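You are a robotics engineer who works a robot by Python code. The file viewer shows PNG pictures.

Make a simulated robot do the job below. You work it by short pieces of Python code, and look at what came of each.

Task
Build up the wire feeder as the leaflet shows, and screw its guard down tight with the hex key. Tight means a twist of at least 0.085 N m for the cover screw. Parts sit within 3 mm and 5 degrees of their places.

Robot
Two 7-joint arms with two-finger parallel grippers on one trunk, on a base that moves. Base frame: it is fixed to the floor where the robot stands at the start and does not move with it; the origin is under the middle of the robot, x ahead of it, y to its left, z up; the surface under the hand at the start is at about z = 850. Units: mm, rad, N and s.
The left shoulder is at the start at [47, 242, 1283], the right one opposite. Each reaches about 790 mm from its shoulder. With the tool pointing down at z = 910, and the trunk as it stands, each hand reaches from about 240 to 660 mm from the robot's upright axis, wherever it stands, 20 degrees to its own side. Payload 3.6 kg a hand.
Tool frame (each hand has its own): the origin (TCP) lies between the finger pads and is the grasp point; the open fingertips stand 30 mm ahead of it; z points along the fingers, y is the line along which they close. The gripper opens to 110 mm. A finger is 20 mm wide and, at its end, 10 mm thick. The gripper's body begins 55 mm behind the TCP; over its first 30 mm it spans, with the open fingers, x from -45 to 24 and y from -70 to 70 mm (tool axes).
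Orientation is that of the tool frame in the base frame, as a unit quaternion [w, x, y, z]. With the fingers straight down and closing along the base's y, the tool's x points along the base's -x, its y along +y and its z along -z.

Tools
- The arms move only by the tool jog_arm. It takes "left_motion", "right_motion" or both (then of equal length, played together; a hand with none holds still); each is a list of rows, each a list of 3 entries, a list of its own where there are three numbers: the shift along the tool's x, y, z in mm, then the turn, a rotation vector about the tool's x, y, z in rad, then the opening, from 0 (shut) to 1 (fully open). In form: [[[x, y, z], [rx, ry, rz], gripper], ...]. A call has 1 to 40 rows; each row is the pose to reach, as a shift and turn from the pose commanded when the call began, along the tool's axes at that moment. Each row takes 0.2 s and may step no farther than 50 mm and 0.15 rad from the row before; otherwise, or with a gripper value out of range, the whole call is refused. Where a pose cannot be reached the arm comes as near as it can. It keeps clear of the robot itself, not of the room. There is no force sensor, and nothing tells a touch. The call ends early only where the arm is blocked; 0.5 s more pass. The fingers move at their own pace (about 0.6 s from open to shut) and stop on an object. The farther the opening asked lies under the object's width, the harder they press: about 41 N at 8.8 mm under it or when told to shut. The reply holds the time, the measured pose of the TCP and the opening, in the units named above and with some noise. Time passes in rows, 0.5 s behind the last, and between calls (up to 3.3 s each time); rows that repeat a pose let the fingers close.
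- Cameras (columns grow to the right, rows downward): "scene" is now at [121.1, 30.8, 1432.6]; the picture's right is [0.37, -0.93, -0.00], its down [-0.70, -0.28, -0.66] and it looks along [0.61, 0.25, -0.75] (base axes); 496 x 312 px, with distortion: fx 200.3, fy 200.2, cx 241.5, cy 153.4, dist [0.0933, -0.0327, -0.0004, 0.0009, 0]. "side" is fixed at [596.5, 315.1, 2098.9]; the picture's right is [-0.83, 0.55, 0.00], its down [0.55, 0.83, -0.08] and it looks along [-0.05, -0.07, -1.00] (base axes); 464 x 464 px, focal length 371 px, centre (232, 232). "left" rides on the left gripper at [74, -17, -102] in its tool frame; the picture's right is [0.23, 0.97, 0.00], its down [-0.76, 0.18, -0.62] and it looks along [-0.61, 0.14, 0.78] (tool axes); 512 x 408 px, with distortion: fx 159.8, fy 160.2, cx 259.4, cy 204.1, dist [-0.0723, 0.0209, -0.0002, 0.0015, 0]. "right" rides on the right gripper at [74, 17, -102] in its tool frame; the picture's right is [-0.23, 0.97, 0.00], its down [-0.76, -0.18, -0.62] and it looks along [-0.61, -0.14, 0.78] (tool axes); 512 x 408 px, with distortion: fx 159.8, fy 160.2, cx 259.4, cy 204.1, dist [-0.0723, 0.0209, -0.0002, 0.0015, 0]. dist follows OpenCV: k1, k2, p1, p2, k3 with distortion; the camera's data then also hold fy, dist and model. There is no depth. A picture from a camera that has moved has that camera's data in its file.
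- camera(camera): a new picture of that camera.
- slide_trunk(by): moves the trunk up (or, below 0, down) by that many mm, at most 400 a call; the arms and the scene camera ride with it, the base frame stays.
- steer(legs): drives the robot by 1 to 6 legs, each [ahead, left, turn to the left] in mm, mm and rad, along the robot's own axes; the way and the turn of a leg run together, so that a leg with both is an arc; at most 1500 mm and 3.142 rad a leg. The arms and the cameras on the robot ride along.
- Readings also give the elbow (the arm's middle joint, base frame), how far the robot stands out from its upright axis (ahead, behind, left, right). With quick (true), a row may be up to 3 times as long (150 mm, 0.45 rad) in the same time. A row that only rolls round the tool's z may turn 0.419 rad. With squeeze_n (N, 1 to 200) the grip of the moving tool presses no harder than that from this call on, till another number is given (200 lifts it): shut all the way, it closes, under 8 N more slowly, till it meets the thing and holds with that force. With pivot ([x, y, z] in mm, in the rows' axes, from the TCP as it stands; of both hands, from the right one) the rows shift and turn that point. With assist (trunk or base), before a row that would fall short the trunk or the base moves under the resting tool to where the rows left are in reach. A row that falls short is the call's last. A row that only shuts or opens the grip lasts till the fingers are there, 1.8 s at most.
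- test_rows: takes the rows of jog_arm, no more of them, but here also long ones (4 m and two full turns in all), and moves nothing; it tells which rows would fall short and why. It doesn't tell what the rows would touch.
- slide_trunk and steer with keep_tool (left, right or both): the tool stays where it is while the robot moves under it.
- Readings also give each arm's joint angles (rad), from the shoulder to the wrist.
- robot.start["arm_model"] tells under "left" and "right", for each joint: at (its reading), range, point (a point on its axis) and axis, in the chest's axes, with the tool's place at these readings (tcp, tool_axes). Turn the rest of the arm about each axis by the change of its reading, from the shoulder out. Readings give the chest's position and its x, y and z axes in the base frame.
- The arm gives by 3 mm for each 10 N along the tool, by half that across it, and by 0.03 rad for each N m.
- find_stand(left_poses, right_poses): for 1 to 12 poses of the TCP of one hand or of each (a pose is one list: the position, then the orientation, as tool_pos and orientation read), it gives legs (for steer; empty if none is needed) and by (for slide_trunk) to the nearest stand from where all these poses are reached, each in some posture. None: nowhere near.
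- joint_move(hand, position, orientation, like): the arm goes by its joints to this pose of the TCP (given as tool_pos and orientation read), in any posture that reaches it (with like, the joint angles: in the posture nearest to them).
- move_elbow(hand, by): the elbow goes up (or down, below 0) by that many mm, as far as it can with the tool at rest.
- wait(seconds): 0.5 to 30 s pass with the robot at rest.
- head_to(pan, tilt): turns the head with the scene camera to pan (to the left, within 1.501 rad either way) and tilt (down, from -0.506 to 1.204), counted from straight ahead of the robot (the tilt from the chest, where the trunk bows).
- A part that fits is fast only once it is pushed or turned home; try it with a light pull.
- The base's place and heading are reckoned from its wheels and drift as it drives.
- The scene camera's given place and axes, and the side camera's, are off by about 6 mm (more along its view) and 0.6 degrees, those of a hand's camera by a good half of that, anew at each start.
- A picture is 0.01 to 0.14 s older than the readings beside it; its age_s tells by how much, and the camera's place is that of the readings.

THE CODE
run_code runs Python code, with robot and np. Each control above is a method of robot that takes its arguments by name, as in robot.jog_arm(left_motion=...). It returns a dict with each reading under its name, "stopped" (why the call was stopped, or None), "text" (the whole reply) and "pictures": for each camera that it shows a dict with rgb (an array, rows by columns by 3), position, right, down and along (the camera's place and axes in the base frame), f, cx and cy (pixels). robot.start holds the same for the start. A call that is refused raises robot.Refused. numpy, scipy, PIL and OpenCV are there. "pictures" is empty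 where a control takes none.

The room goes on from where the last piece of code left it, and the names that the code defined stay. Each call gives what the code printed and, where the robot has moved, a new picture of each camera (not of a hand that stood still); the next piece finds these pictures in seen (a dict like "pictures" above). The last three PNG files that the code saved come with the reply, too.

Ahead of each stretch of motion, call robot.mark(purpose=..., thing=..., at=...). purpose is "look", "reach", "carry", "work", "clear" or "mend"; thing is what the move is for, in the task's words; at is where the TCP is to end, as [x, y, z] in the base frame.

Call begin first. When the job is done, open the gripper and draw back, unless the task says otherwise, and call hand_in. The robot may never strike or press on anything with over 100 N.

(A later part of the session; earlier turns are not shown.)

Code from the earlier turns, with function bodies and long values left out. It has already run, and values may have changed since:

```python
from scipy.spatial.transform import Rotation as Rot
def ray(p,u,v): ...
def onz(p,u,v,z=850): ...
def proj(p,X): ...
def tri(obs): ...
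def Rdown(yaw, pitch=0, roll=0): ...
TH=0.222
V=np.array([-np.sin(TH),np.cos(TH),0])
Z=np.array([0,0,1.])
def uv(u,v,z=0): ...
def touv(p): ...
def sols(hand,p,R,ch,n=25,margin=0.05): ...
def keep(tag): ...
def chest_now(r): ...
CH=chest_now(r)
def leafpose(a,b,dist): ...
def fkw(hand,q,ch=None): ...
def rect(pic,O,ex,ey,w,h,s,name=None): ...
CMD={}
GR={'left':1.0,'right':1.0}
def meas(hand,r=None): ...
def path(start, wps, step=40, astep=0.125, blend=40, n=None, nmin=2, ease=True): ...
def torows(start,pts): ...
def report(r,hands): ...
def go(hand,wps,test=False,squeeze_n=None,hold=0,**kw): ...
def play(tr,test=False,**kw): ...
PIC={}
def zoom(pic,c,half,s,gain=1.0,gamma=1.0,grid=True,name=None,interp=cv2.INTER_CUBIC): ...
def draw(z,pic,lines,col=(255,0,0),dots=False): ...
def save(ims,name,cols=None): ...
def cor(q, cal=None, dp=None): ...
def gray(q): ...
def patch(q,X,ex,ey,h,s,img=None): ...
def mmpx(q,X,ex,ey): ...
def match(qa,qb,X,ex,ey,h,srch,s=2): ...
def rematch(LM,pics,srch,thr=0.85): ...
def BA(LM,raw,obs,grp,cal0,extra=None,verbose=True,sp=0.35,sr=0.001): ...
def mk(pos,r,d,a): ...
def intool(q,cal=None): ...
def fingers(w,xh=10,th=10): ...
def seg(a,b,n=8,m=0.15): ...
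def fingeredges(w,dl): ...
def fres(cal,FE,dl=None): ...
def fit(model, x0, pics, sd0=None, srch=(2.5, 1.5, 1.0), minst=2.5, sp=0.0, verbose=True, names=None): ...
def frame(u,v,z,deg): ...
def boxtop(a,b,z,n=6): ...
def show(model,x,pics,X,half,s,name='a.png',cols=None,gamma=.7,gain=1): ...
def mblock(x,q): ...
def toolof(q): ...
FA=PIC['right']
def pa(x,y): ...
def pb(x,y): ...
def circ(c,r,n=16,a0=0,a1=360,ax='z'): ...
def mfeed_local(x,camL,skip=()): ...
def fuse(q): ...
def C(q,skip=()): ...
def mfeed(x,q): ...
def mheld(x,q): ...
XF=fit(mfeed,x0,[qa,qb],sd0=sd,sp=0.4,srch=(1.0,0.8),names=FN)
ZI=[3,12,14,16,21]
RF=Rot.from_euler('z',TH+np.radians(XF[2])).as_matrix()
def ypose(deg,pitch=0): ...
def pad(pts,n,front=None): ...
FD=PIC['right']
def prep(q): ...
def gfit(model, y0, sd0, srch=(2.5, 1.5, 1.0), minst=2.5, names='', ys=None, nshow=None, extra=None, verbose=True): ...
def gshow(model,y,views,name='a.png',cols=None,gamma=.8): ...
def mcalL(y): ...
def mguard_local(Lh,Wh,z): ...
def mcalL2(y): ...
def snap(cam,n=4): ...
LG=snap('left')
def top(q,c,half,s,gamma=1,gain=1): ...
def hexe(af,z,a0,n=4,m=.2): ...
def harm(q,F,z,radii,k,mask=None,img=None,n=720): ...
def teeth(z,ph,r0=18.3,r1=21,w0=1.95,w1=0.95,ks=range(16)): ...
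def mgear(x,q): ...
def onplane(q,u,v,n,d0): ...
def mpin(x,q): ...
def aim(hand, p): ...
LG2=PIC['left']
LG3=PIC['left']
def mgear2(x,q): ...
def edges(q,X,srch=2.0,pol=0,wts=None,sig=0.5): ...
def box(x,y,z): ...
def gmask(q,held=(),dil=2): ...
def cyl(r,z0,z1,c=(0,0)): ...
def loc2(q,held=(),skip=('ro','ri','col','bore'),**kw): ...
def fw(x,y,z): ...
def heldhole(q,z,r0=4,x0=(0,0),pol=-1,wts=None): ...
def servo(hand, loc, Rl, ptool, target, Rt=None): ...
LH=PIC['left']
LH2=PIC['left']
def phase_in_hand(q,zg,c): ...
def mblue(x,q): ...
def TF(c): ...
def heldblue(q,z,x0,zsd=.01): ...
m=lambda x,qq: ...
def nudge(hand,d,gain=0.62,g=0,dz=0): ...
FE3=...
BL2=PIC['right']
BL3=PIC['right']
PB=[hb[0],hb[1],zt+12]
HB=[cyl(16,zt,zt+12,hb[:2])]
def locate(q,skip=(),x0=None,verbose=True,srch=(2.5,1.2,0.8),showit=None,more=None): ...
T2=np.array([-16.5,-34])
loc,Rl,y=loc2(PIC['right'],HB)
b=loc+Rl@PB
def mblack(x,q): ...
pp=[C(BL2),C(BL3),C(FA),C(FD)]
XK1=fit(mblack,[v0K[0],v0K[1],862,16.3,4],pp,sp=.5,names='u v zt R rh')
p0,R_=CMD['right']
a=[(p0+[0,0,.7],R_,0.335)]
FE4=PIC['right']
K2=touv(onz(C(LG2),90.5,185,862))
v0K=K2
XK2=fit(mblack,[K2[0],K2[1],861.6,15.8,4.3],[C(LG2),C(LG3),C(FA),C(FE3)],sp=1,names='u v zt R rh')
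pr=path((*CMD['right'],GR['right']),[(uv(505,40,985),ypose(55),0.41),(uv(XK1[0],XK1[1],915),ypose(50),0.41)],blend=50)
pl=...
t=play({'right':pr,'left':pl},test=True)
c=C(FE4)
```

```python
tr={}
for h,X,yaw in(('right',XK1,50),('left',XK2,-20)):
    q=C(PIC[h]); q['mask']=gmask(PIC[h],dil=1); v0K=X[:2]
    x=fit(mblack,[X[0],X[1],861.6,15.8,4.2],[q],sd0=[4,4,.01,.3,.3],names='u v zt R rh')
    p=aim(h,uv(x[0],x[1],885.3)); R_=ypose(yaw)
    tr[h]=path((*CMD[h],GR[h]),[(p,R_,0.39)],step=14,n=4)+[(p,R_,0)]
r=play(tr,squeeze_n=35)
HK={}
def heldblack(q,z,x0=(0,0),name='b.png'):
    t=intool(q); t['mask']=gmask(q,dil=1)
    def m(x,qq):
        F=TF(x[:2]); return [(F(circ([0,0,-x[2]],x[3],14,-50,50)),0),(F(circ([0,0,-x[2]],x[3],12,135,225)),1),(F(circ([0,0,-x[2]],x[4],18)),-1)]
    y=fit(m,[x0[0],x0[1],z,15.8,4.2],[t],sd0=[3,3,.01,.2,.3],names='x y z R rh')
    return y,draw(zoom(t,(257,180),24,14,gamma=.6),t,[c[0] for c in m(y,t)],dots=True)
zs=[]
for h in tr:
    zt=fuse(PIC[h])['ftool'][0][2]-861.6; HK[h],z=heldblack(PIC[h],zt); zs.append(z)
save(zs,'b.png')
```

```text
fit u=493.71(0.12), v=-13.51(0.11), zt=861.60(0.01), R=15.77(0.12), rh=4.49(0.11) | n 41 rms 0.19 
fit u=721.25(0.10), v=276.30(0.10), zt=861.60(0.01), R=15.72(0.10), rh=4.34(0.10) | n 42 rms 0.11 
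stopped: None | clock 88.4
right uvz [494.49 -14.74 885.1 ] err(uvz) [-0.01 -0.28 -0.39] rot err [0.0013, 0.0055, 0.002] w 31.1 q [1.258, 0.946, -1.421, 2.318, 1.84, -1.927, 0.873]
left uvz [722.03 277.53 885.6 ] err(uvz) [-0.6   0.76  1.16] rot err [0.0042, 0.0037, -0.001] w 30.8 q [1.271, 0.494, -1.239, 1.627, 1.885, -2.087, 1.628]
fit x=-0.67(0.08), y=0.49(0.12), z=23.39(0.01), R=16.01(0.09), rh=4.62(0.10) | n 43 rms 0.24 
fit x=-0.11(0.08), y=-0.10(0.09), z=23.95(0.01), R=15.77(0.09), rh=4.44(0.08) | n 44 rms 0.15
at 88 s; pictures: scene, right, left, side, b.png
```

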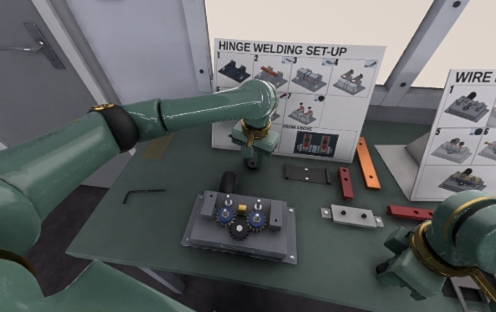

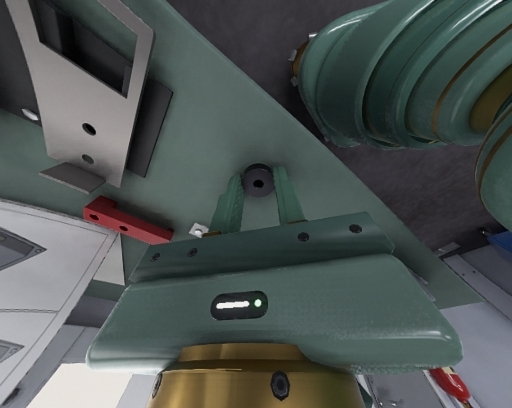

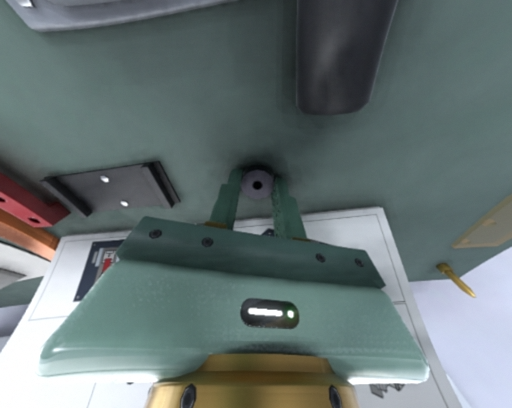

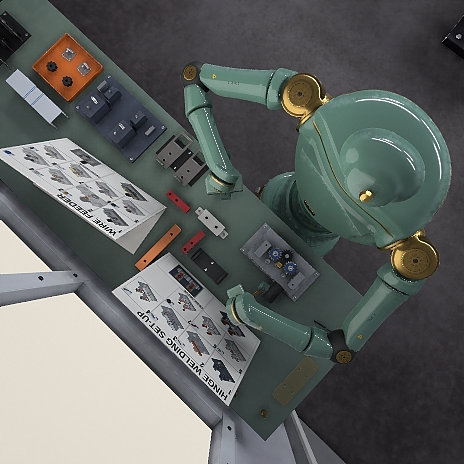

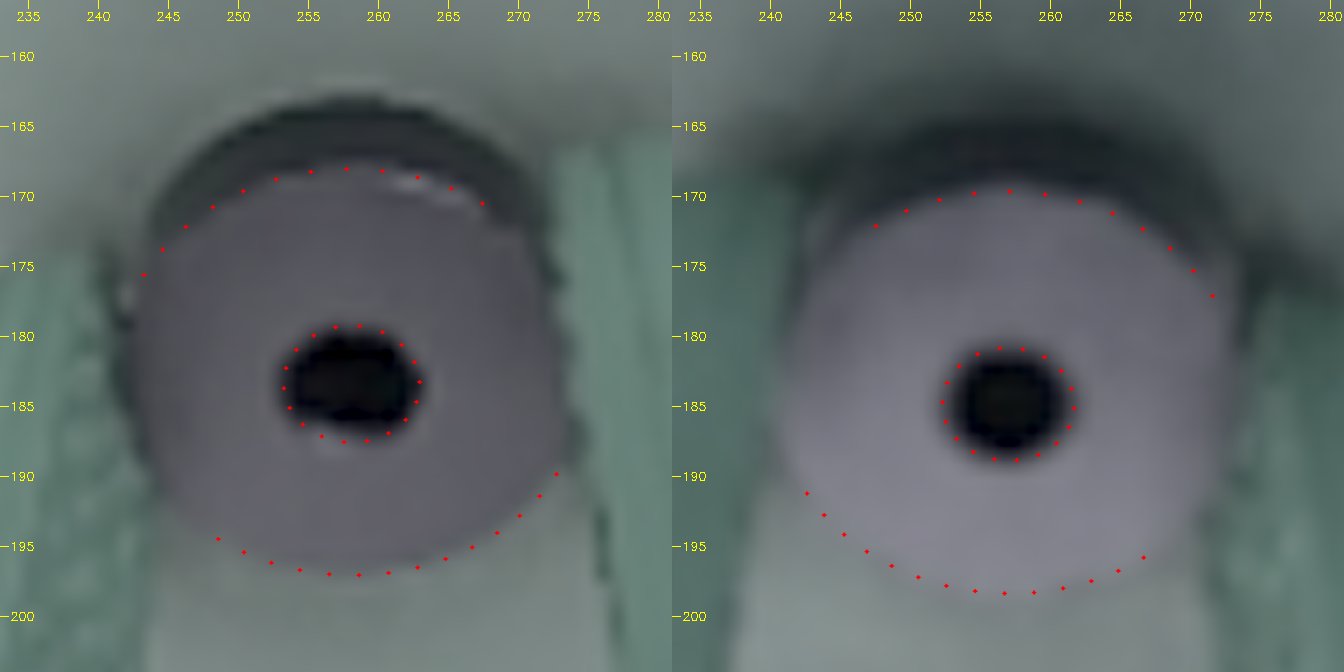

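```python
def yawof(Rl): return np.degrees(np.arctan2(-Rl[1,0],-Rl[0,0]))
hk=HK['left']; PK=[hk[0],hk[1],hk[2]+12]; HH=[cyl(16,hk[2],hk[2]+12,hk[:2])]
robot.mark(purpose="carry",thing="black pressure rolls",at=fw(16.5,34,942).tolist())
R_=ypose(-60); T=fw(16.5,34-1.7,0)
pl=path((*CMD['left'],GR['left']),[(uv(712,280,980),ypose(-25),0),(T+[0,0,985],R_,0),(T+[0,0,963.5],R_,0)],blend=30,step=32)
pr=path((*CMD['right'],GR['right']),[(uv(497,-8,960),ypose(52),0),(uv(550,60,985),ypose(60),0)],n=len(pl),blend=30)
r=play({'left':pl,'right':pr})
loc,Rl,y=loc2(PIC['left'],HH,showit='a.png',srch=(3,1.5,1)); b=loc+Rl@PK; print('roll bottom at',b)
_,z=heldblack(PIC['left'],hk[2],hk[:2]); save([z],'b.png')
```

```text
stopped: None | clock 91.0
left uvz [568.29 314.49 965.  ] err(uvz) [-1.21 -0.17  1.5 ] rot err [0.0018, -0.0008, 0.0026] w 30.8 q [1.398, 0.684, -1.293, 2.323, 2.231, -2.246, 1.576]
right uvz [549.59  59.96 984.3 ] err(uvz) [-0.41 -0.04 -0.7 ] rot err [0.0012, -0.0016, -0.0022] w 31.1 q [1.583, 0.63, -1.41, 2.157, 2.225, -2.093, 0.956]
fit u=553.03(0.08), v=280.76(0.08), a=0.15(0.05), dz=0.10(0.16) | n 91 rms 0.31 
  tool in feeder frame [ 15.86  34.17 965.56] tilt [1.97 1.81] yaw -60.02
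roll bottom at [ 15.9   34.09 929.61]
fit x=-0.32(0.09), y=0.14(0.11), z=23.95(0.01), R=15.59(0.08), rh=4.68(0.11) | n 38 rms 0.2
at 91 s; pictures: scene, right, left, side, a.png, b.png
```

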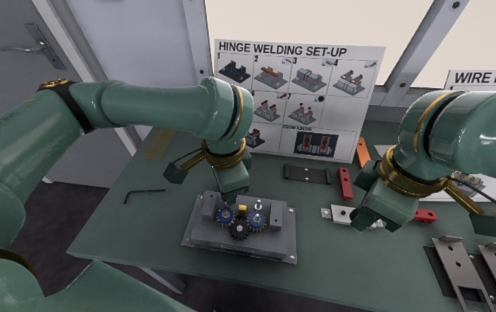

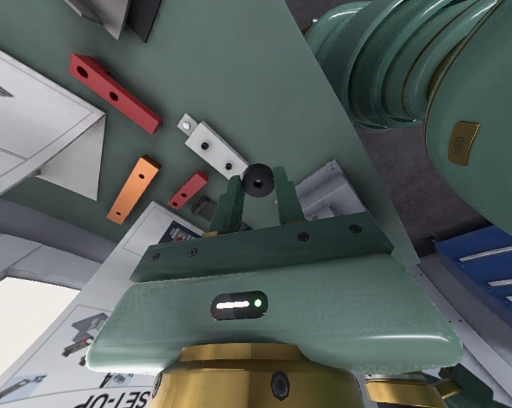

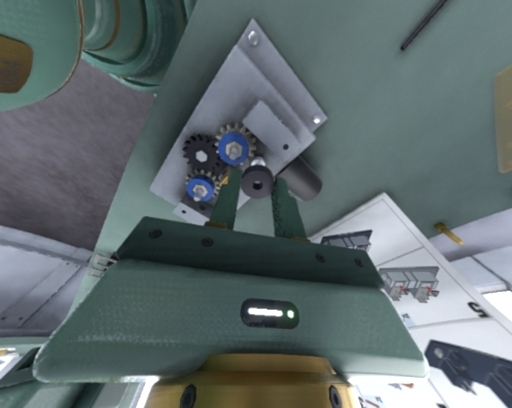

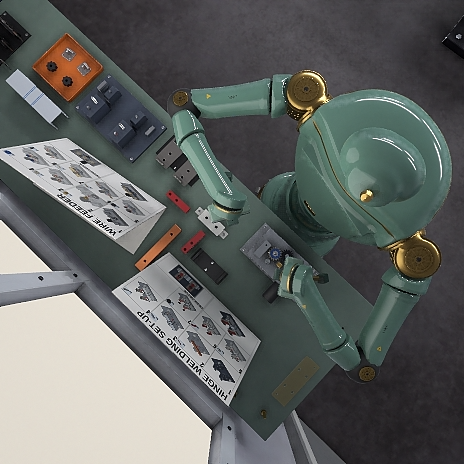

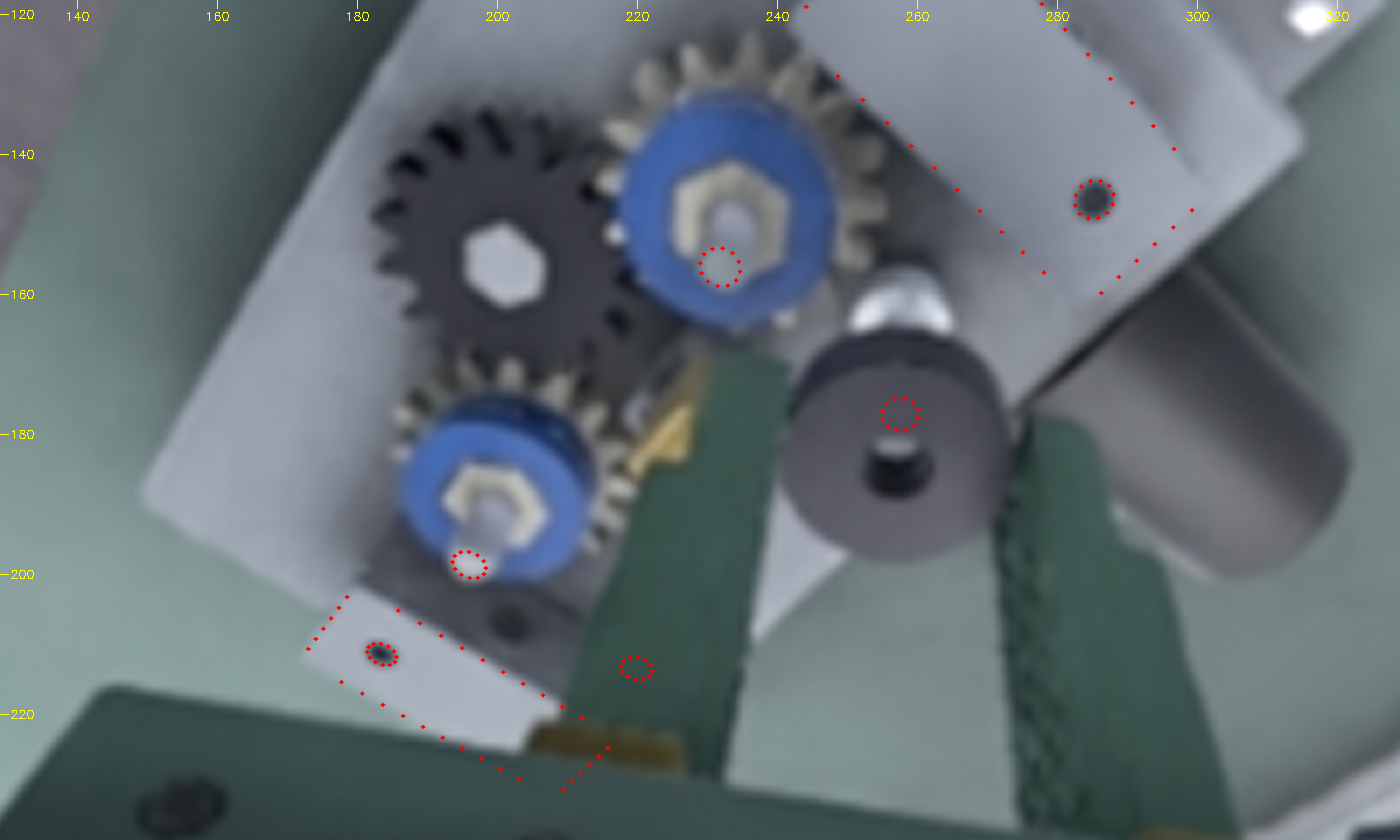

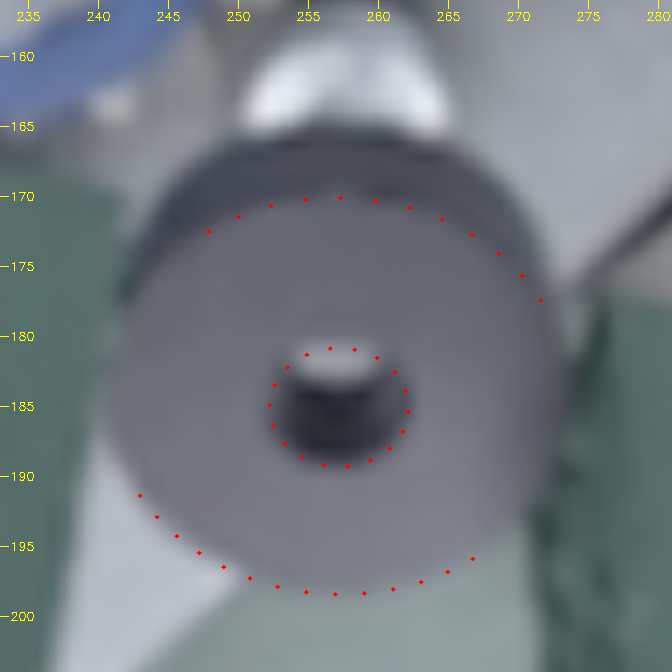

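```python
def onpin(h,loc,Rl,PK,HH,T):
    p,R_=servo(h,loc,Rl,PK,[T[0],T[1],921.5])
    r=play({h:[(p+[0,0,dz],R_,0) for dz in(6.5,4.5,2.5,0)]})
    loc,Rl,y=loc2(PIC[h],HH); b=loc+Rl@PK; print('roll bottom at',b)
    if b[2]<922.8:
        zb=911.0-(PK[2]-30)
        p,R_=servo(h,loc,Rl,PK,[T[0]+.3,T[1],zb])
        r=play({h:[(p+[0,0,dz],R_,0) for dz in(12,7,3.5,0)]})
        loc,Rl,y=loc2(PIC[h],HH); b=loc+Rl@PK; print('roll bottom at',b)
    t=intool(PIC[h]); save([zoom(t,(257,178),36,14,gamma=.7)],'b.png')
    return loc,Rl,b
loc,Rl,b=onpin('left',loc,Rl,PK,HH,[16.4,34])
```

```text
move by [ 0.5  -0.09 -8.11] turn [0. 0. 0.]
stopped: None | clock 92.1
left uvz [569.19 314.39 955.8 ] err(uvz) [-0.82 -0.19  0.41] rot err [0.0037, -0.0016, 0.0026] w 30.8 q [1.354, 0.677, -1.276, 2.316, 2.211, -2.272, 1.58]
fit u=552.65(0.08), v=280.40(0.09), a=0.15(0.05), dz=-0.57(0.17) | n 84 rms 0.27 
  tool in feeder frame [ 16.71  33.56 956.89] tilt [1.85 2.82] yaw -59.97
roll bottom at [ 16.74  33.52 920.94]
  move by [ -0.04   0.48 -15.89] turn [0. 0. 0.]
stopped: None | clock 93.2
left uvz [568.57 314.84 940.2 ] err(uvz) [-1.39 -0.22  0.7 ] rot err [0.0037, -0.0016, 0.0026] w 30.8 q [1.302, 0.679, -1.281, 2.311, 2.147, -2.262, 1.553]
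fit u=551.95(0.11), v=280.53(0.08), a=0.12(0.07), dz=-0.50(0.19) | n 55 rms 0.25 
  tool in feeder frame [ 16.94  33.79 940.61] tilt [1.84 2.83] yaw -59.94
roll bottom at [ 16.97  33.74 904.66]
at 93 s; pictures: scene, left, side, b.png
```

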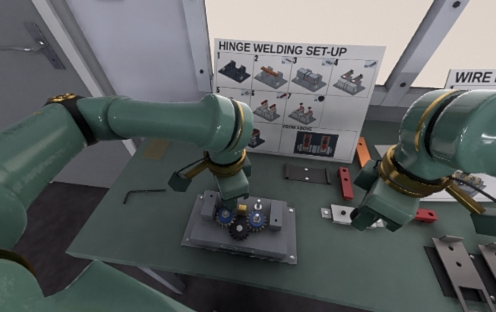

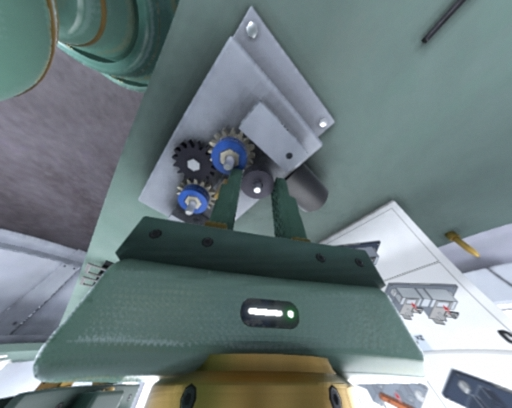

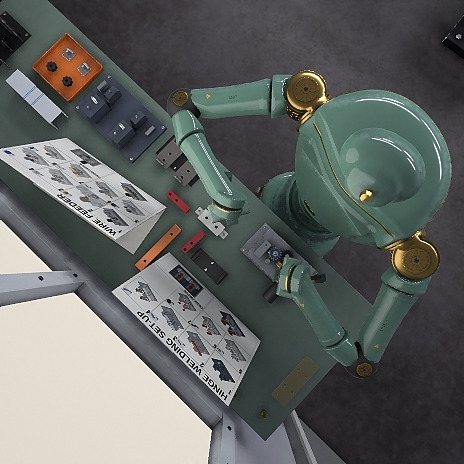

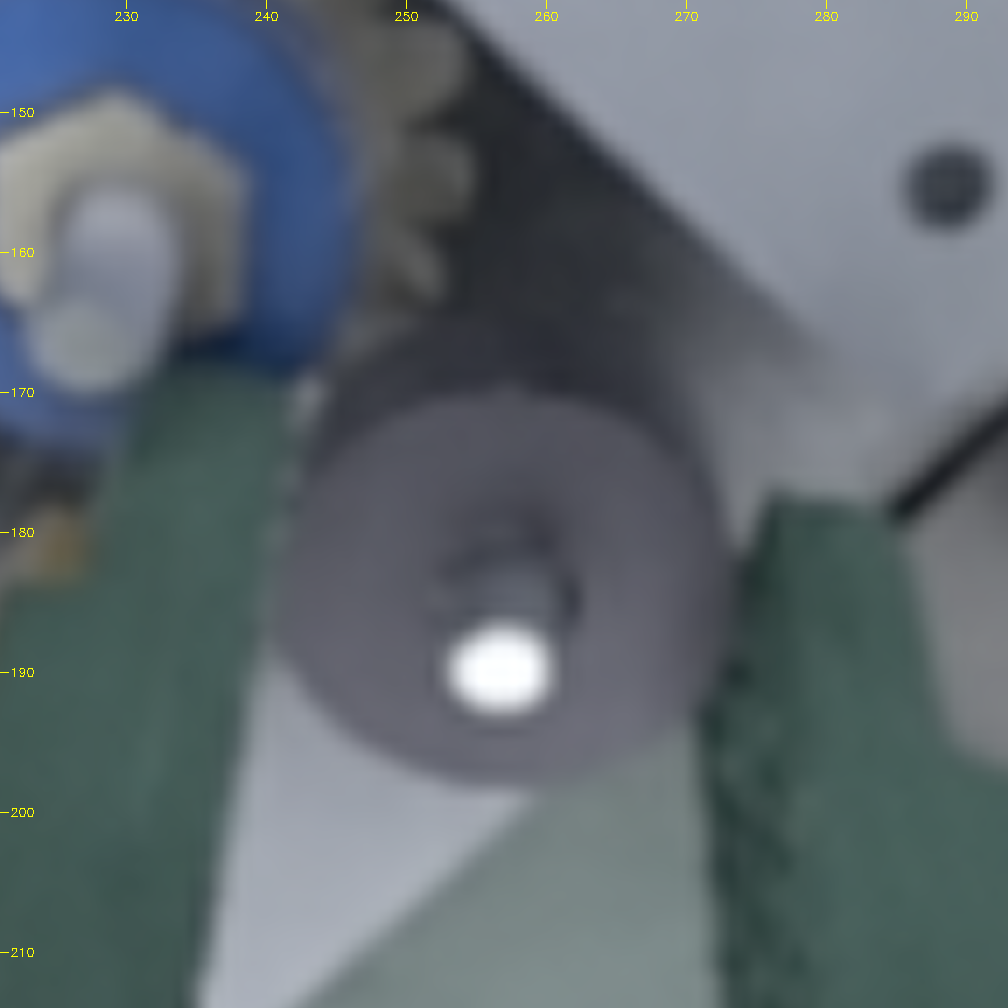

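```python
qs=[C(LH),C(LH2),C(LG),C(FA),C(FD)]
tip1,res=tri([(qs[0],326.5,105.5),(qs[1],359.5,74.5),(qs[3],441.7,260.7),(qs[4],449.7,255.7)]); print('tip1',touv(tip1),res)
def sil(c,r,z0,z1,q,n=6,r1=None):
    # the two outline edges of an upright cylinder or cone
    r1=r if r1 is None else r1; d=(q['position']-c)[:2]; d=d/np.linalg.norm(d); s=np.array([-d[1],d[0],0])
    return [seg(np.r_[c[:2],z0]+s*r*k,np.r_[c[:2],z1]+s*r1*k,n) for k in(1,-1)]
def mguide(x,q):
    u,v,zt,rt,zh,rh,rs,zc=x; c=uv(u,v); a=np.degrees(np.arctan2(*(q['position']-c)[[1,0]])); out=[]
    if q.get('near',True): out+=[(circ(c+[0,0,zt],rt,12),1),(circ(c+[0,0,zh],rh,14,a-100,a+100),1)]
    out+=[(e,0,(1,0,-1)) for e in sil(c,rs,zh+8,zc,q)+sil(c,rs,zc,zt,q,r1=rt)]
    out+=[(circ(c+[0,0,850],rh,8,a-60,a+60),0,(1,0,-1))]
    return out
g=touv(tip1)
for k in(2,3,4): qs[k]['near']=False
XU1=fit(mguide,[g[0],g[1],g[2],2.3,860,8,4.6,g[2]-12],qs,sp=.7,sd0=[5,5,5,1,3,1,1,3],srch=(2,1.2,1),names='u v zt rt zh rh rs zc')
show(mguide,XU1,qs[:4],uv(g[0],g[1],875),28,11,cols=2)
q=qs[1]; print('guide2',touv(onz(q,314,233,XU1[2])),touv(onz(q,305,204,XU1[4])),touv(onz(qs[0],293,192,XU1[4])))
save([zoom(q,(308,215),26,16)],'b.png')
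```

```text
tip1 [927.4  575.15 899.88] [array([0.4, 0.2]), array([-2.2, -3.4]), array([-0.4, -0. ]), array([-0.2,  0.5])]
fit u=929.68(0.58), v=575.54(0.45), zt=895.14(0.50), rt=2.15(0.04), zh=854.51(0.71), rh=8.33(0.10), rs=4.96(0.06), zc=885.03(0.60) | n 200 rms 0.22 [-0.1  -0.48 -0.7   1.59 -0.23  0.5   0.18 -0.5  -0.06 -0.12  0.46  2.1  -1.06  1.5   0.78]
guide2 [953.6  457.74 895.14] [952.66 460.43 854.51] [952.54 460.66 854.51]
at 93 s; pictures: a.png, b.png
```

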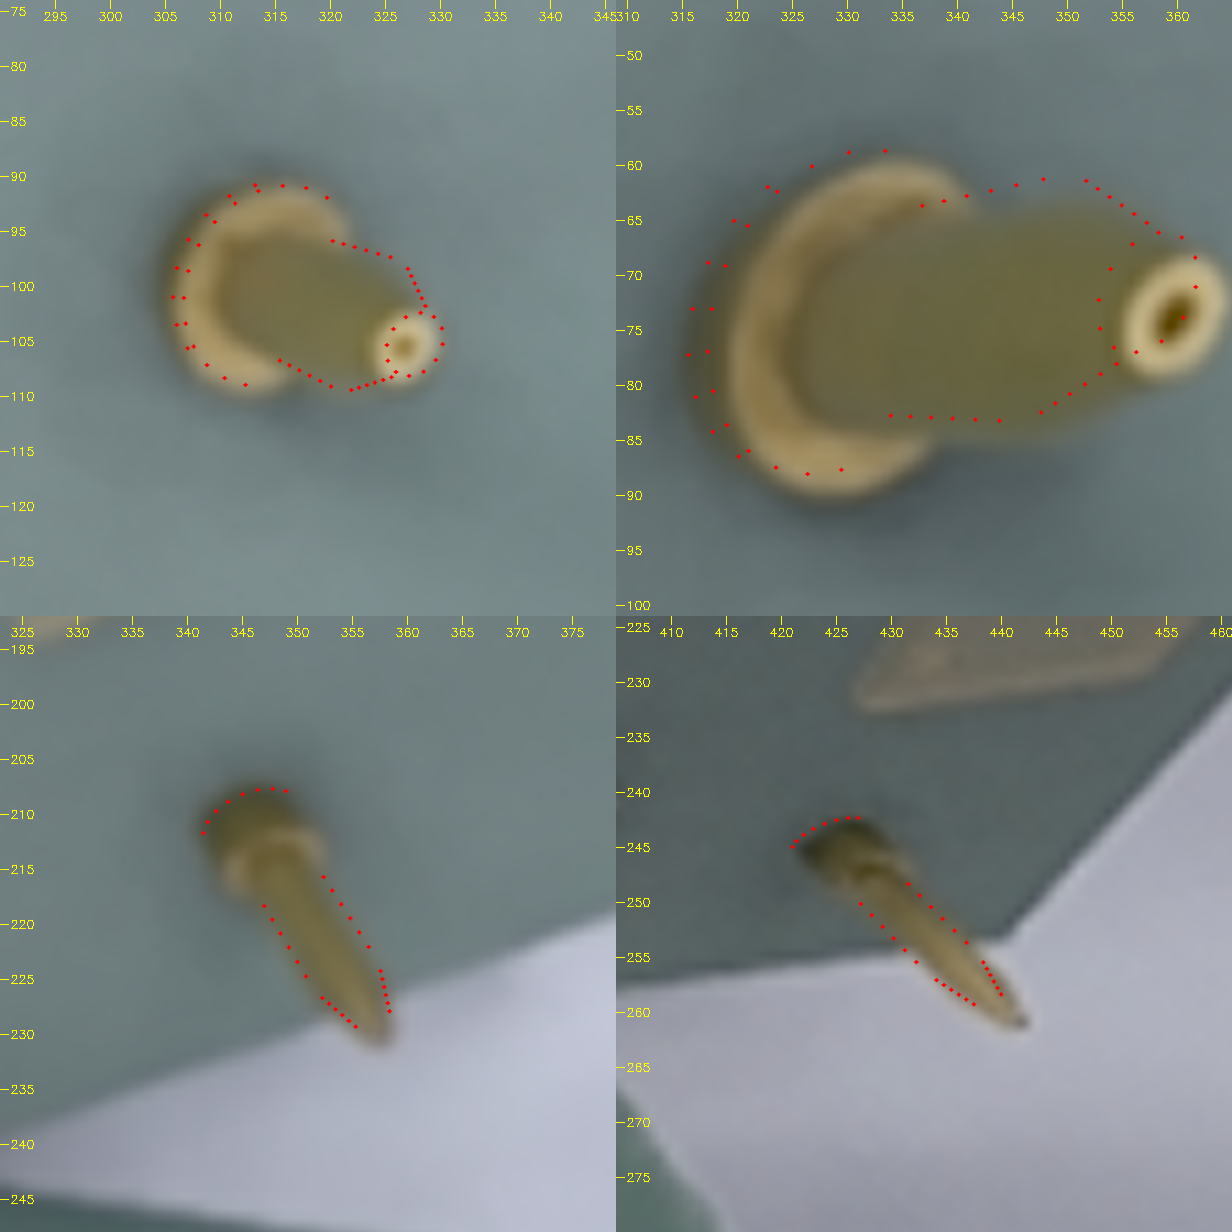

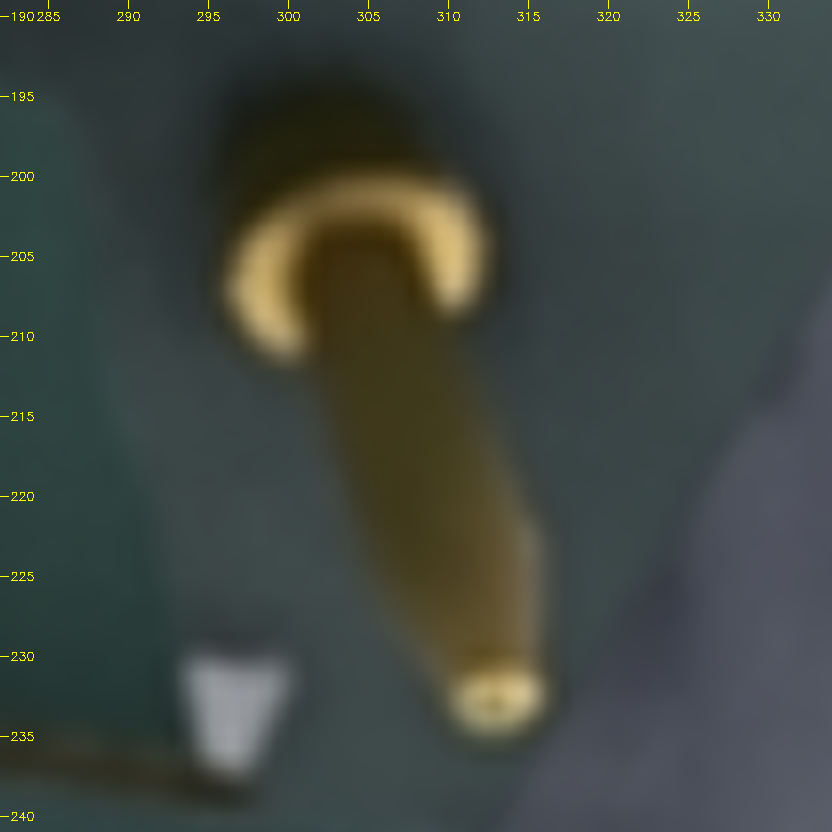

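```python
def zat(q,u,v,c):
    d=ray(q,u,v); o=np.array(q['position']); t=(c[:2]-o[:2])@d[:2]/(d[:2]@d[:2]); return o[2]+t*d[2]
q=qs[1]
for zh in(858,860,862):
    c=onz(q,304.3,205.6,zh); d=(q['position']-c)[:2]; d/=np.linalg.norm(d); e=c+8*np.r_[d,0]
    print(zh,touv(c),'tip z',zat(q,312.8,232.7,c),'foot z',zat(q,302.6,193.8,e))
for q,hd,tp in((qs[2],(347.3,215),(357.3,231)),(qs[3],(429,247.5),(441.7,260.7)),(qs[4],(436.5,243.5),(449.7,255.7))):
    c=uv(927.6,575.3); print('head z',zat(q,*hd,c),'tip z',zat(q,*tp,c))
def ins_pose(side,alpha,camout,roll=0):
    # side +1: left block (outward = +v); fingers point outward and down by alpha
    out=side*V; z=out*np.sin(alpha)-Z*np.cos(alpha); x=out*np.cos(alpha)+Z*np.sin(alpha)
    if not camout: x=-x
    R=np.c_[x,np.cross(z,x),z]; return Rot.from_rotvec(V*roll).as_matrix()@R
def pick_pose(head,phi,cambelow):
    R=Rdown(TH+head,phi)
    return R if cambelow else R@Rot.from_euler('z',np.pi).as_matrix()
def allsol(h,p,R,n=14):
    s=[a for a in sols(h,p,R,CH,n) if a[0][5]<0 and a[0][2]<0]; s.sort(key=lambda a:a[1][3][2])
    return [(a[0].round(2).tolist(),int(a[1][3][2])) for a in ([s[0],s[-1]] if len(s)>1 else s)]
for below,phi in((True,48),(False,56)):
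    print('camera below' if below else 'camera above')
    for nm,c,hd in(('g1',(927.6,575.3),0),('g1',(927.6,575.3),-40),('g2',(950,463),-55),('g2',(950,463),-80)):
        R=pick_pose(d_:=np.radians(hd),np.radians(phi),below); print(' ',nm,hd,allsol('left',uv(*c,858)-22*R[:,2],R))
    for side in(1,-1):
        for roll in(0,25,-25):
            R=ins_pose(side,np.radians(90-phi),below,np.radians(roll)); print('  ins',side,roll,allsol('left',fw(0,side*120,904)-22*R[:,2],R))
```

```text
858 [950.97 460.64 858.  ] tip z 897.5234533923386 foot z 846.992049146425
860 [949.98 462.13 860.  ] tip z 898.9508757912029 foot z 849.3018520779365
862 [948.99 463.61 862.  ] tip z 900.3782981900671 foot z 851.611655009448
head z 861.2598945536674 tip z 899.5584308416978
head z 862.5041374355044 tip z 900.1397883353268
head z 862.2323134899013 tip z 898.9392573519224
camera below
  g1 0 [([0.56, 0.6, -0.07, 1.47, 0.74, -1.21, 0.58], 944), ([1.6, 1.08, -1.95, 1.47, 0.75, -0.65, 1.51], 1138)]
  g1 -40 [([0.73, 0.78, -0.2, 1.07, 1.68, -1.21, -0.5], 998), ([1.82, 0.97, -2.47, 1.07, -2.81, -0.52, -1.49], 1166)]
  g2 -55 [([1.71, 0.72, -2.38, 0.85, -2.81, -0.73, -1.42], 1146), ([1.74, 0.69, -2.49, 0.85, -2.66, -0.74, -1.49], 1152)]
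  g2 -80 []
  ins 1 0 [([1.61, 0.47, -1.84, 2.16, 2.81, -2.79, 1.66], 1128)]
  ins 1 25 [([1.7, 0.46, -1.95, 1.94, 2.81, -2.46, 0.95], 1152), ([1.77, 0.44, -2.04, 1.94, 2.76, -2.33, 0.83], 1171)]
  ins 1 -25 [([-0.01, -0.33, -0.57, 2.3, -0.27, -2.73, -0.33], 881), ([1.85, 0.23, -2.17, 2.3, 2.41, -2.38, 1.81], 1192)]
  ins -1 0 [([0.18, -0.35, -0.28, 2.26, 1.45, -2.66, -2.93], 882), ([2.2, 0.22, -2.51, 2.26, -0.03, -0.4, -1.06], 1291)]
  ins -1 25 [([1.02, 0.61, -1.17, 2.04, 1.82, -1.24, -2.79], 1003), ([2.13, 0.3, -2.51, 2.04, -2.44, -0.26, 1.47], 1268)]
  ins -1 -25 [([0.13, 0.02, -0.61, 2.41, 0.83, -1.91, 2.94], 859), ([2.07, 0.17, -2.43, 2.41, 0.37, -1.1, -1.36], 1254)]
camera above
  g1 0 [([0.68, 0.98, -0.68, 1.51, 0.57, -0.81, -2.03], 1018), ([1.88, 0.96, -2.5, 1.51, 0.19, -0.62, -0.83], 1178)]
  g1 -40 [([1.25, 1.11, -1.52, 1.07, 2.81, -0.55, 1.92], 1097), ([1.77, 0.98, -2.49, 1.07, -2.37, -0.58, 1.26], 1156)]
  g2 -55 [([1.11, 0.79, -1.01, 0.84, 2.37, -0.92, 2.13], 1047), ([1.58, 0.79, -2.14, 0.84, -2.8, -0.74, 1.59], 1120)]
  g2 -80 []
  ins 1 0 [([1.52, 0.58, -1.7, 2.24, 2.73, -2.8, -1.52], 1111)]
  ins 1 25 [([1.57, 0.59, -1.75, 1.99, 2.81, -2.56, -2.11], 1124), ([1.62, 0.58, -1.8, 1.99, 2.77, -2.48, -2.18], 1134)]
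  ins 1 -25 [([-0.02, -0.31, -0.55, 2.4, -0.14, -2.74, 2.78], 880), ([1.68, 0.41, -1.99, 2.4, 2.51, -2.75, -1.09], 1145)]
  ins -1 0 [([0.3, -0.22, -0.43, 2.23, 1.61, -2.81, 0.57], 877), ([2.08, 0.33, -2.28, 2.23, 0.99, -0.51, 1.1], 1259)]
  ins -1 25 [([0.5, -0.06, -0.39, 1.98, 2.16, -2.79, 0.97], 888), ([2.19, 0.21, -2.52, 1.98, -2.81, -0.34, -1.18], 1287)]
  ins -1 -25 [([0.21, -0.01, -0.71, 2.39, 0.81, -2.13, 0.01], 862), ([2.22, -0.01, -2.43, 2.39, 0.57, -1.06, 1.87], 1299)]
at 93 s; pictures: none, as the robot has not moved
```

```python
p0,R_=CMD['left']
robot.mark(purpose="clear",thing="left black pressure roll",at=uv(620,430,1000).tolist())
a=[(p0+[0,0,.3],R_,0.325)]
r=play({'left':a+path(a[-1],[(p0+[0,0,48],R_,0.325),(uv(620,430,1005),ypose(-85),0.3)],blend=20,step=36)}); FE5=PIC['left']
c=C(FE5); save([zoom(c,proj(c,fw(0,15,905))[0],(50,45),10,gamma=.8)],'b.png')
hk=HK['right']; PK=[hk[0],hk[1],hk[2]+12]; HH=[cyl(16,hk[2],hk[2]+12,hk[:2])]
robot.mark(purpose="carry",thing="right black pressure roll",at=fw(16.5,-34,941).tolist())
R_=ypose(60); T=fw(16.5,-34,0)-R_@np.array([hk[0],hk[1],0])
r=go('right',[(T+[0,0,985],R_,0),(T+[0,0,963.5],R_,0)],blend=20,step=32)
loc,Rl,y=loc2(PIC['right'],HH,showit='a.png',srch=(3,1.5,1)); b=loc+Rl@PK; print('roll bottom at',b)
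```

```text
stopped: None | clock 95.6
left uvz [ 618.57  430.06 1005.  ] err(uvz) [-1.43  0.06  0.  ] rot err [0.0016, -0.0012, -0.0011] w 33.3 q [1.264, 1.052, -0.955, 2.306, 2.438, -2.388, 0.824]
stopped: None | clock 97.9
right uvz [568.66 246.64 964.3 ] err(uvz) [-1.09 -0.89  0.8 ] rot err [0.0012, -0.0016, -0.0022] w 31.1 q [1.595, 0.026, -1.506, 1.785, 2.129, -2.037, 1.161]
fit u=552.91(0.09), v=282.40(0.08), a=0.18(0.06), dz=0.10(0.20) | n 65 rms 0.29 
  tool in feeder frame [ 15.85 -35.26 964.9 ] tilt [3.27 0.93] yaw 59.64
roll bottom at [ 15.88 -34.4  929.51]
at 98 s; pictures: scene, right, left, side, b.png, a.png
```

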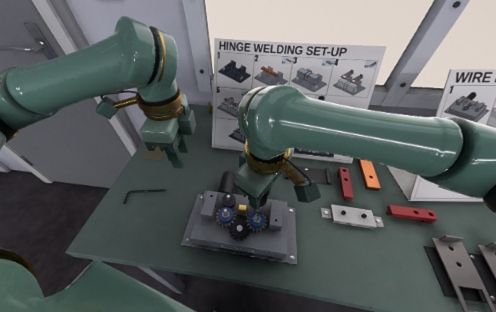

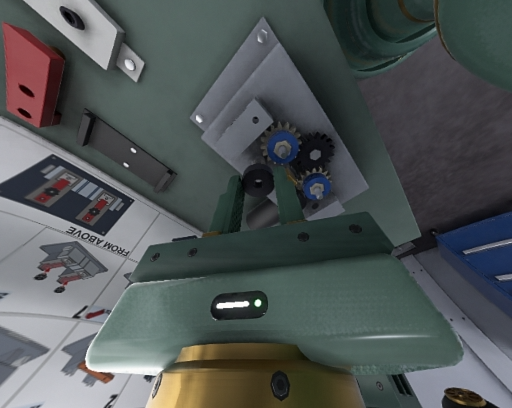

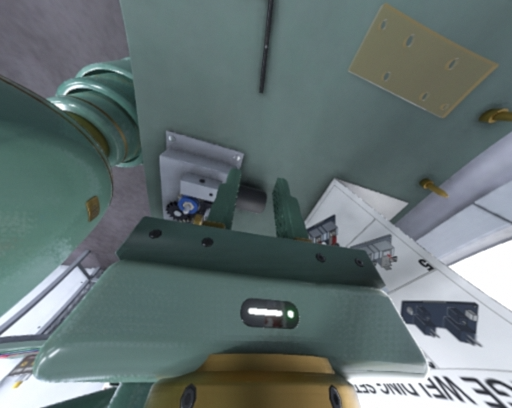

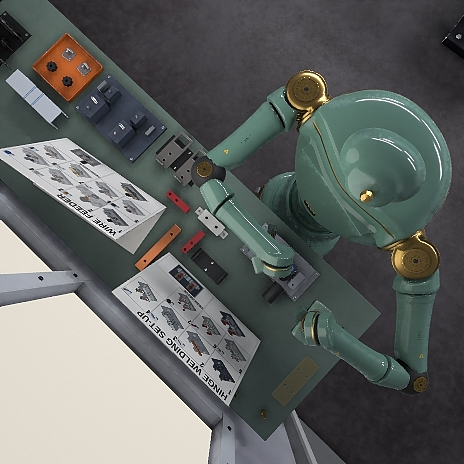

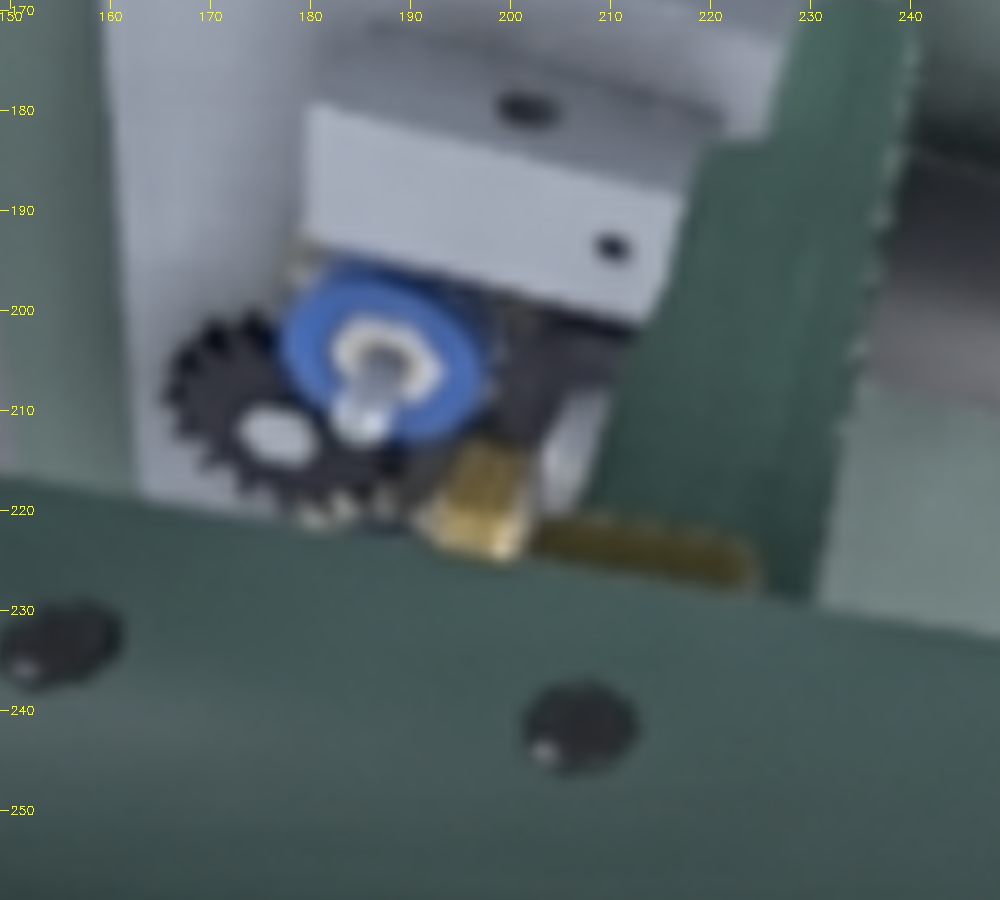

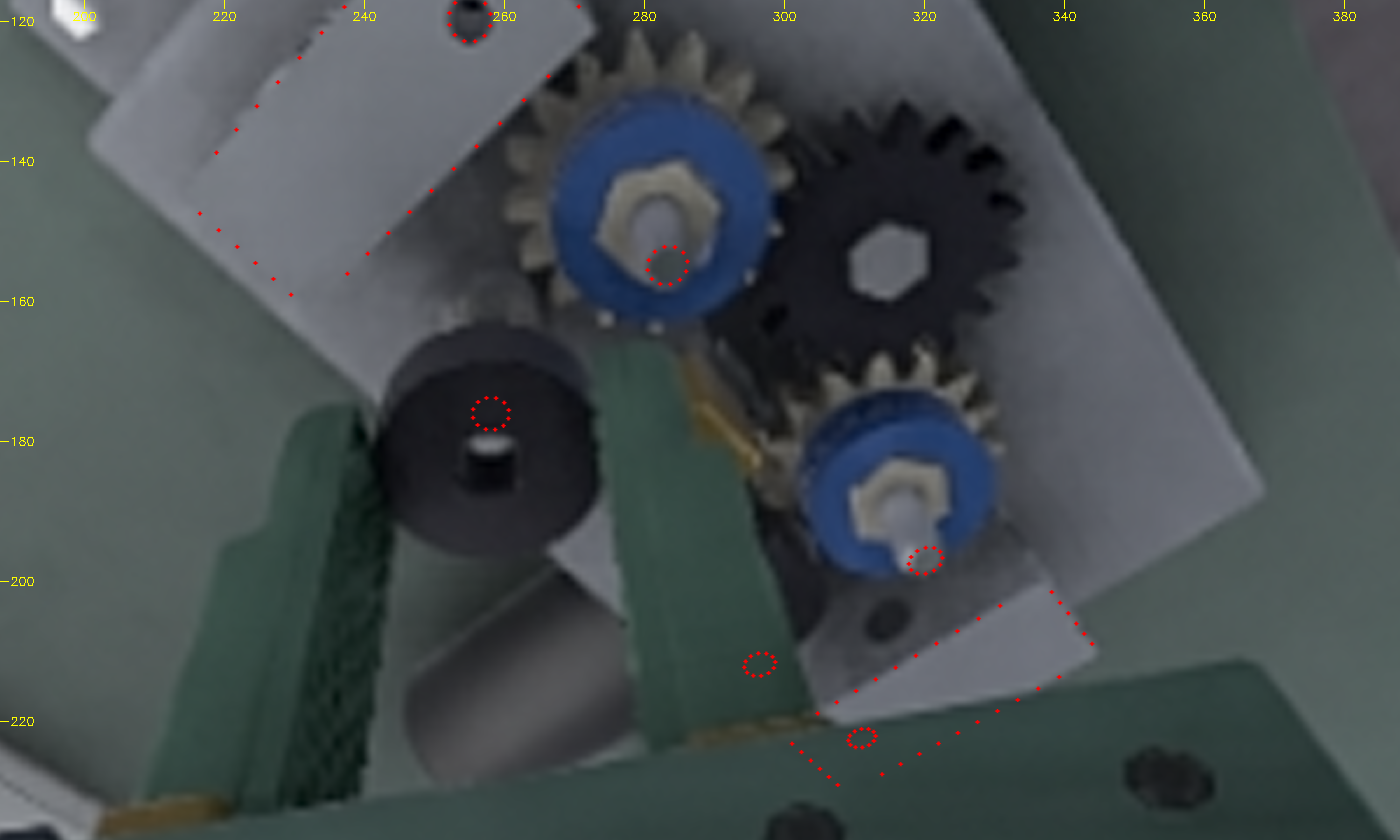

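```python
loc,Rl,b=onpin('right',loc,Rl,PK,HH,[16.4,-34.05])
```

```text
move by [ 0.52  0.35 -8.01] turn [0. 0. 0.]
stopped: None | clock 99.1
right uvz [568.95 246.99 956.3 ] err(uvz) [-1.33 -0.89  0.81] rot err [0.0016, 0.0012, -0.005] w 31.1 q [1.578, 0.023, -1.513, 1.773, 2.11, -2.03, 1.148]
fit u=552.63(0.09), v=282.32(0.08), a=0.09(0.06), dz=-0.46(0.22) | n 60 rms 0.28 
  tool in feeder frame [ 16.91 -34.73 956.84] tilt [-0.06  2.09] yaw 59.66
roll bottom at [ 16.82 -33.83 921.45]
  move by [ -0.12  -0.22 -15.84] turn [0. 0. 0.]
stopped: None | clock 100.2
right uvz [568.3  246.42 941.  ] err(uvz) [-1.85 -1.24  1.35] rot err [0.004, -0.002, -0.0022] w 31.1 q [1.539, 0.03, -1.529, 1.778, 2.058, -2.011, 1.134]
fit u=551.75(0.13), v=282.26(0.08), a=0.14(0.09), dz=-0.05(0.25) | n 44 rms 0.18 
  tool in feeder frame [ 16.43 -35.36 940.92] tilt [3.6  3.65] yaw 59.74
roll bottom at [ 16.47 -34.4  905.53]
at 100 s; pictures: scene, right, side, b.png
```

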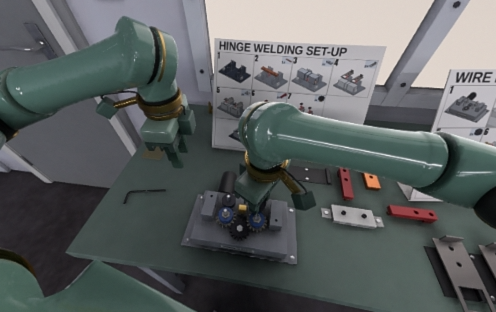

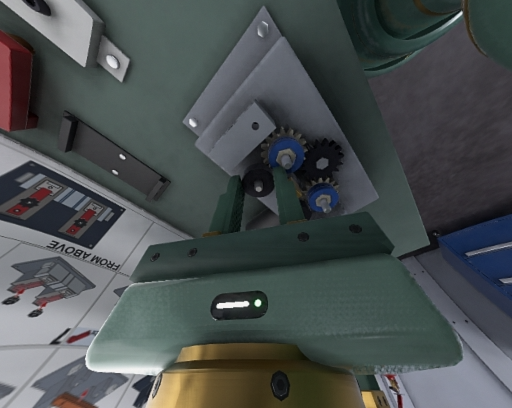

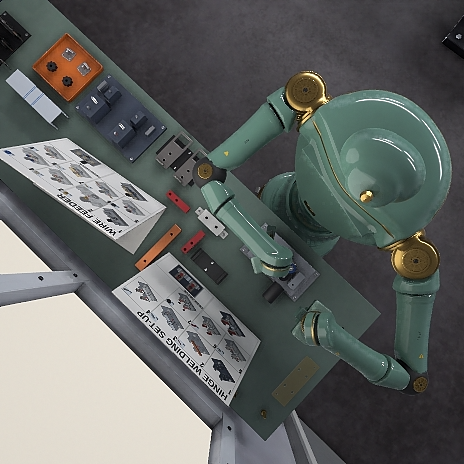

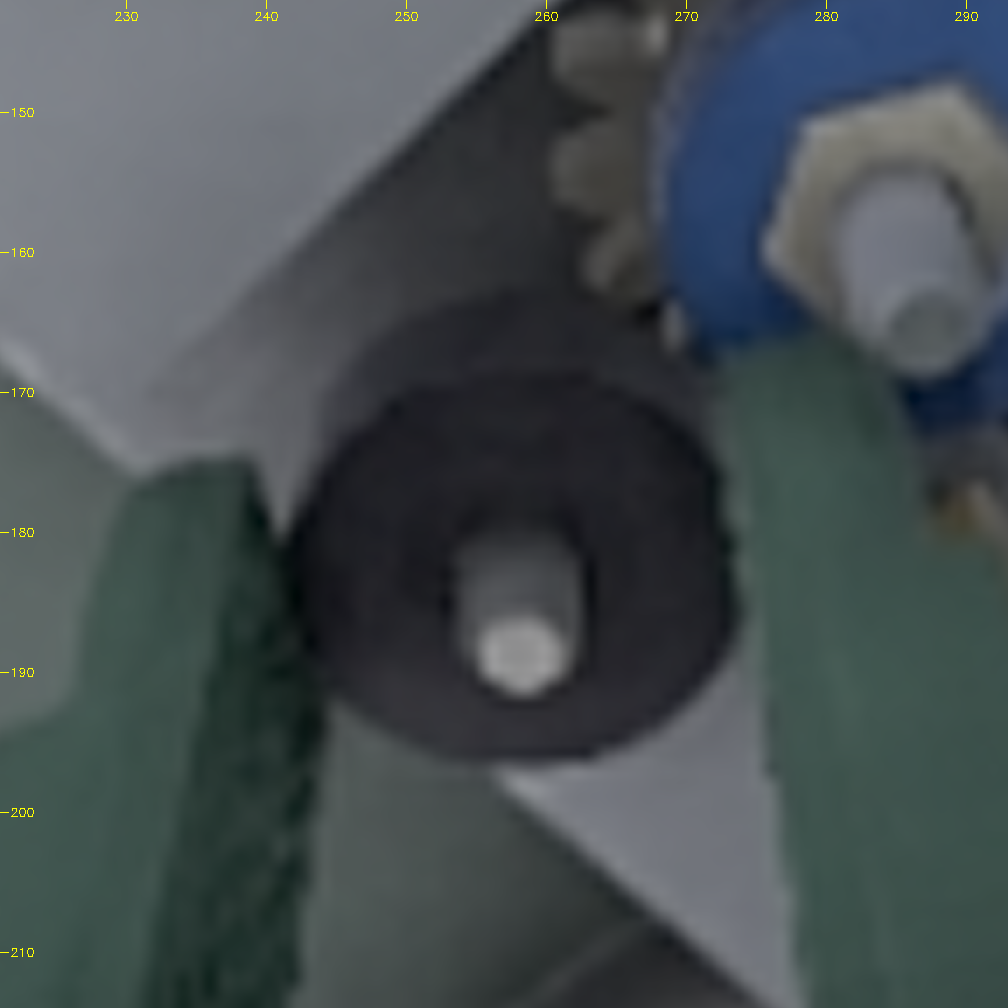

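```python
p0,R_=CMD['right']
robot.mark(purpose="clear",thing="right black pressure roll",at=uv(600,150,985).tolist())
a=[(p0+[0,0,.3],R_,0.325)]
r=play({'right':a+path(a[-1],[(p0+[0,0,46],R_,0.325),(uv(600,160,985),ypose(15),0.2)],blend=20,step=36)}); FE6=PIC['right']
loc,Rl,y=loc2(FE6,skip=('ro','ri','col','bore','bb')); Ff=frame(y[0],y[1],y[3],y[2]); c=C(FE6)
z=zoom(c,proj(c,fw(0,0,905))[0],(75,52),9,gamma=.65)
draw(z,c,[Ff(circ([sx*16.5,sy*34,910],15.8,24)) for sx in(1,-1) for sy in(1,-1)],dots=True); save([z],'a.png')
```

```text
stopped: None | clock 103.0
right uvz [600.92 159.3  985.5 ] err(uvz) [ 0.92 -0.7   0.5 ] rot err [0.0039, 0.001, -0.005] w 22.8 q [1.751, 0.278, -1.581, 1.848, 2.194, -1.894, 1.693]
fit u=553.67(0.05), v=282.45(0.10), a=0.11(0.04), dz=-0.29(0.13) | n 105 rms 0.2 
  tool in feeder frame [  46.57 -123.37  986.02] tilt [1.58 3.71] yaw 14.63
at 103 s; pictures: scene, right, side, a.png
```

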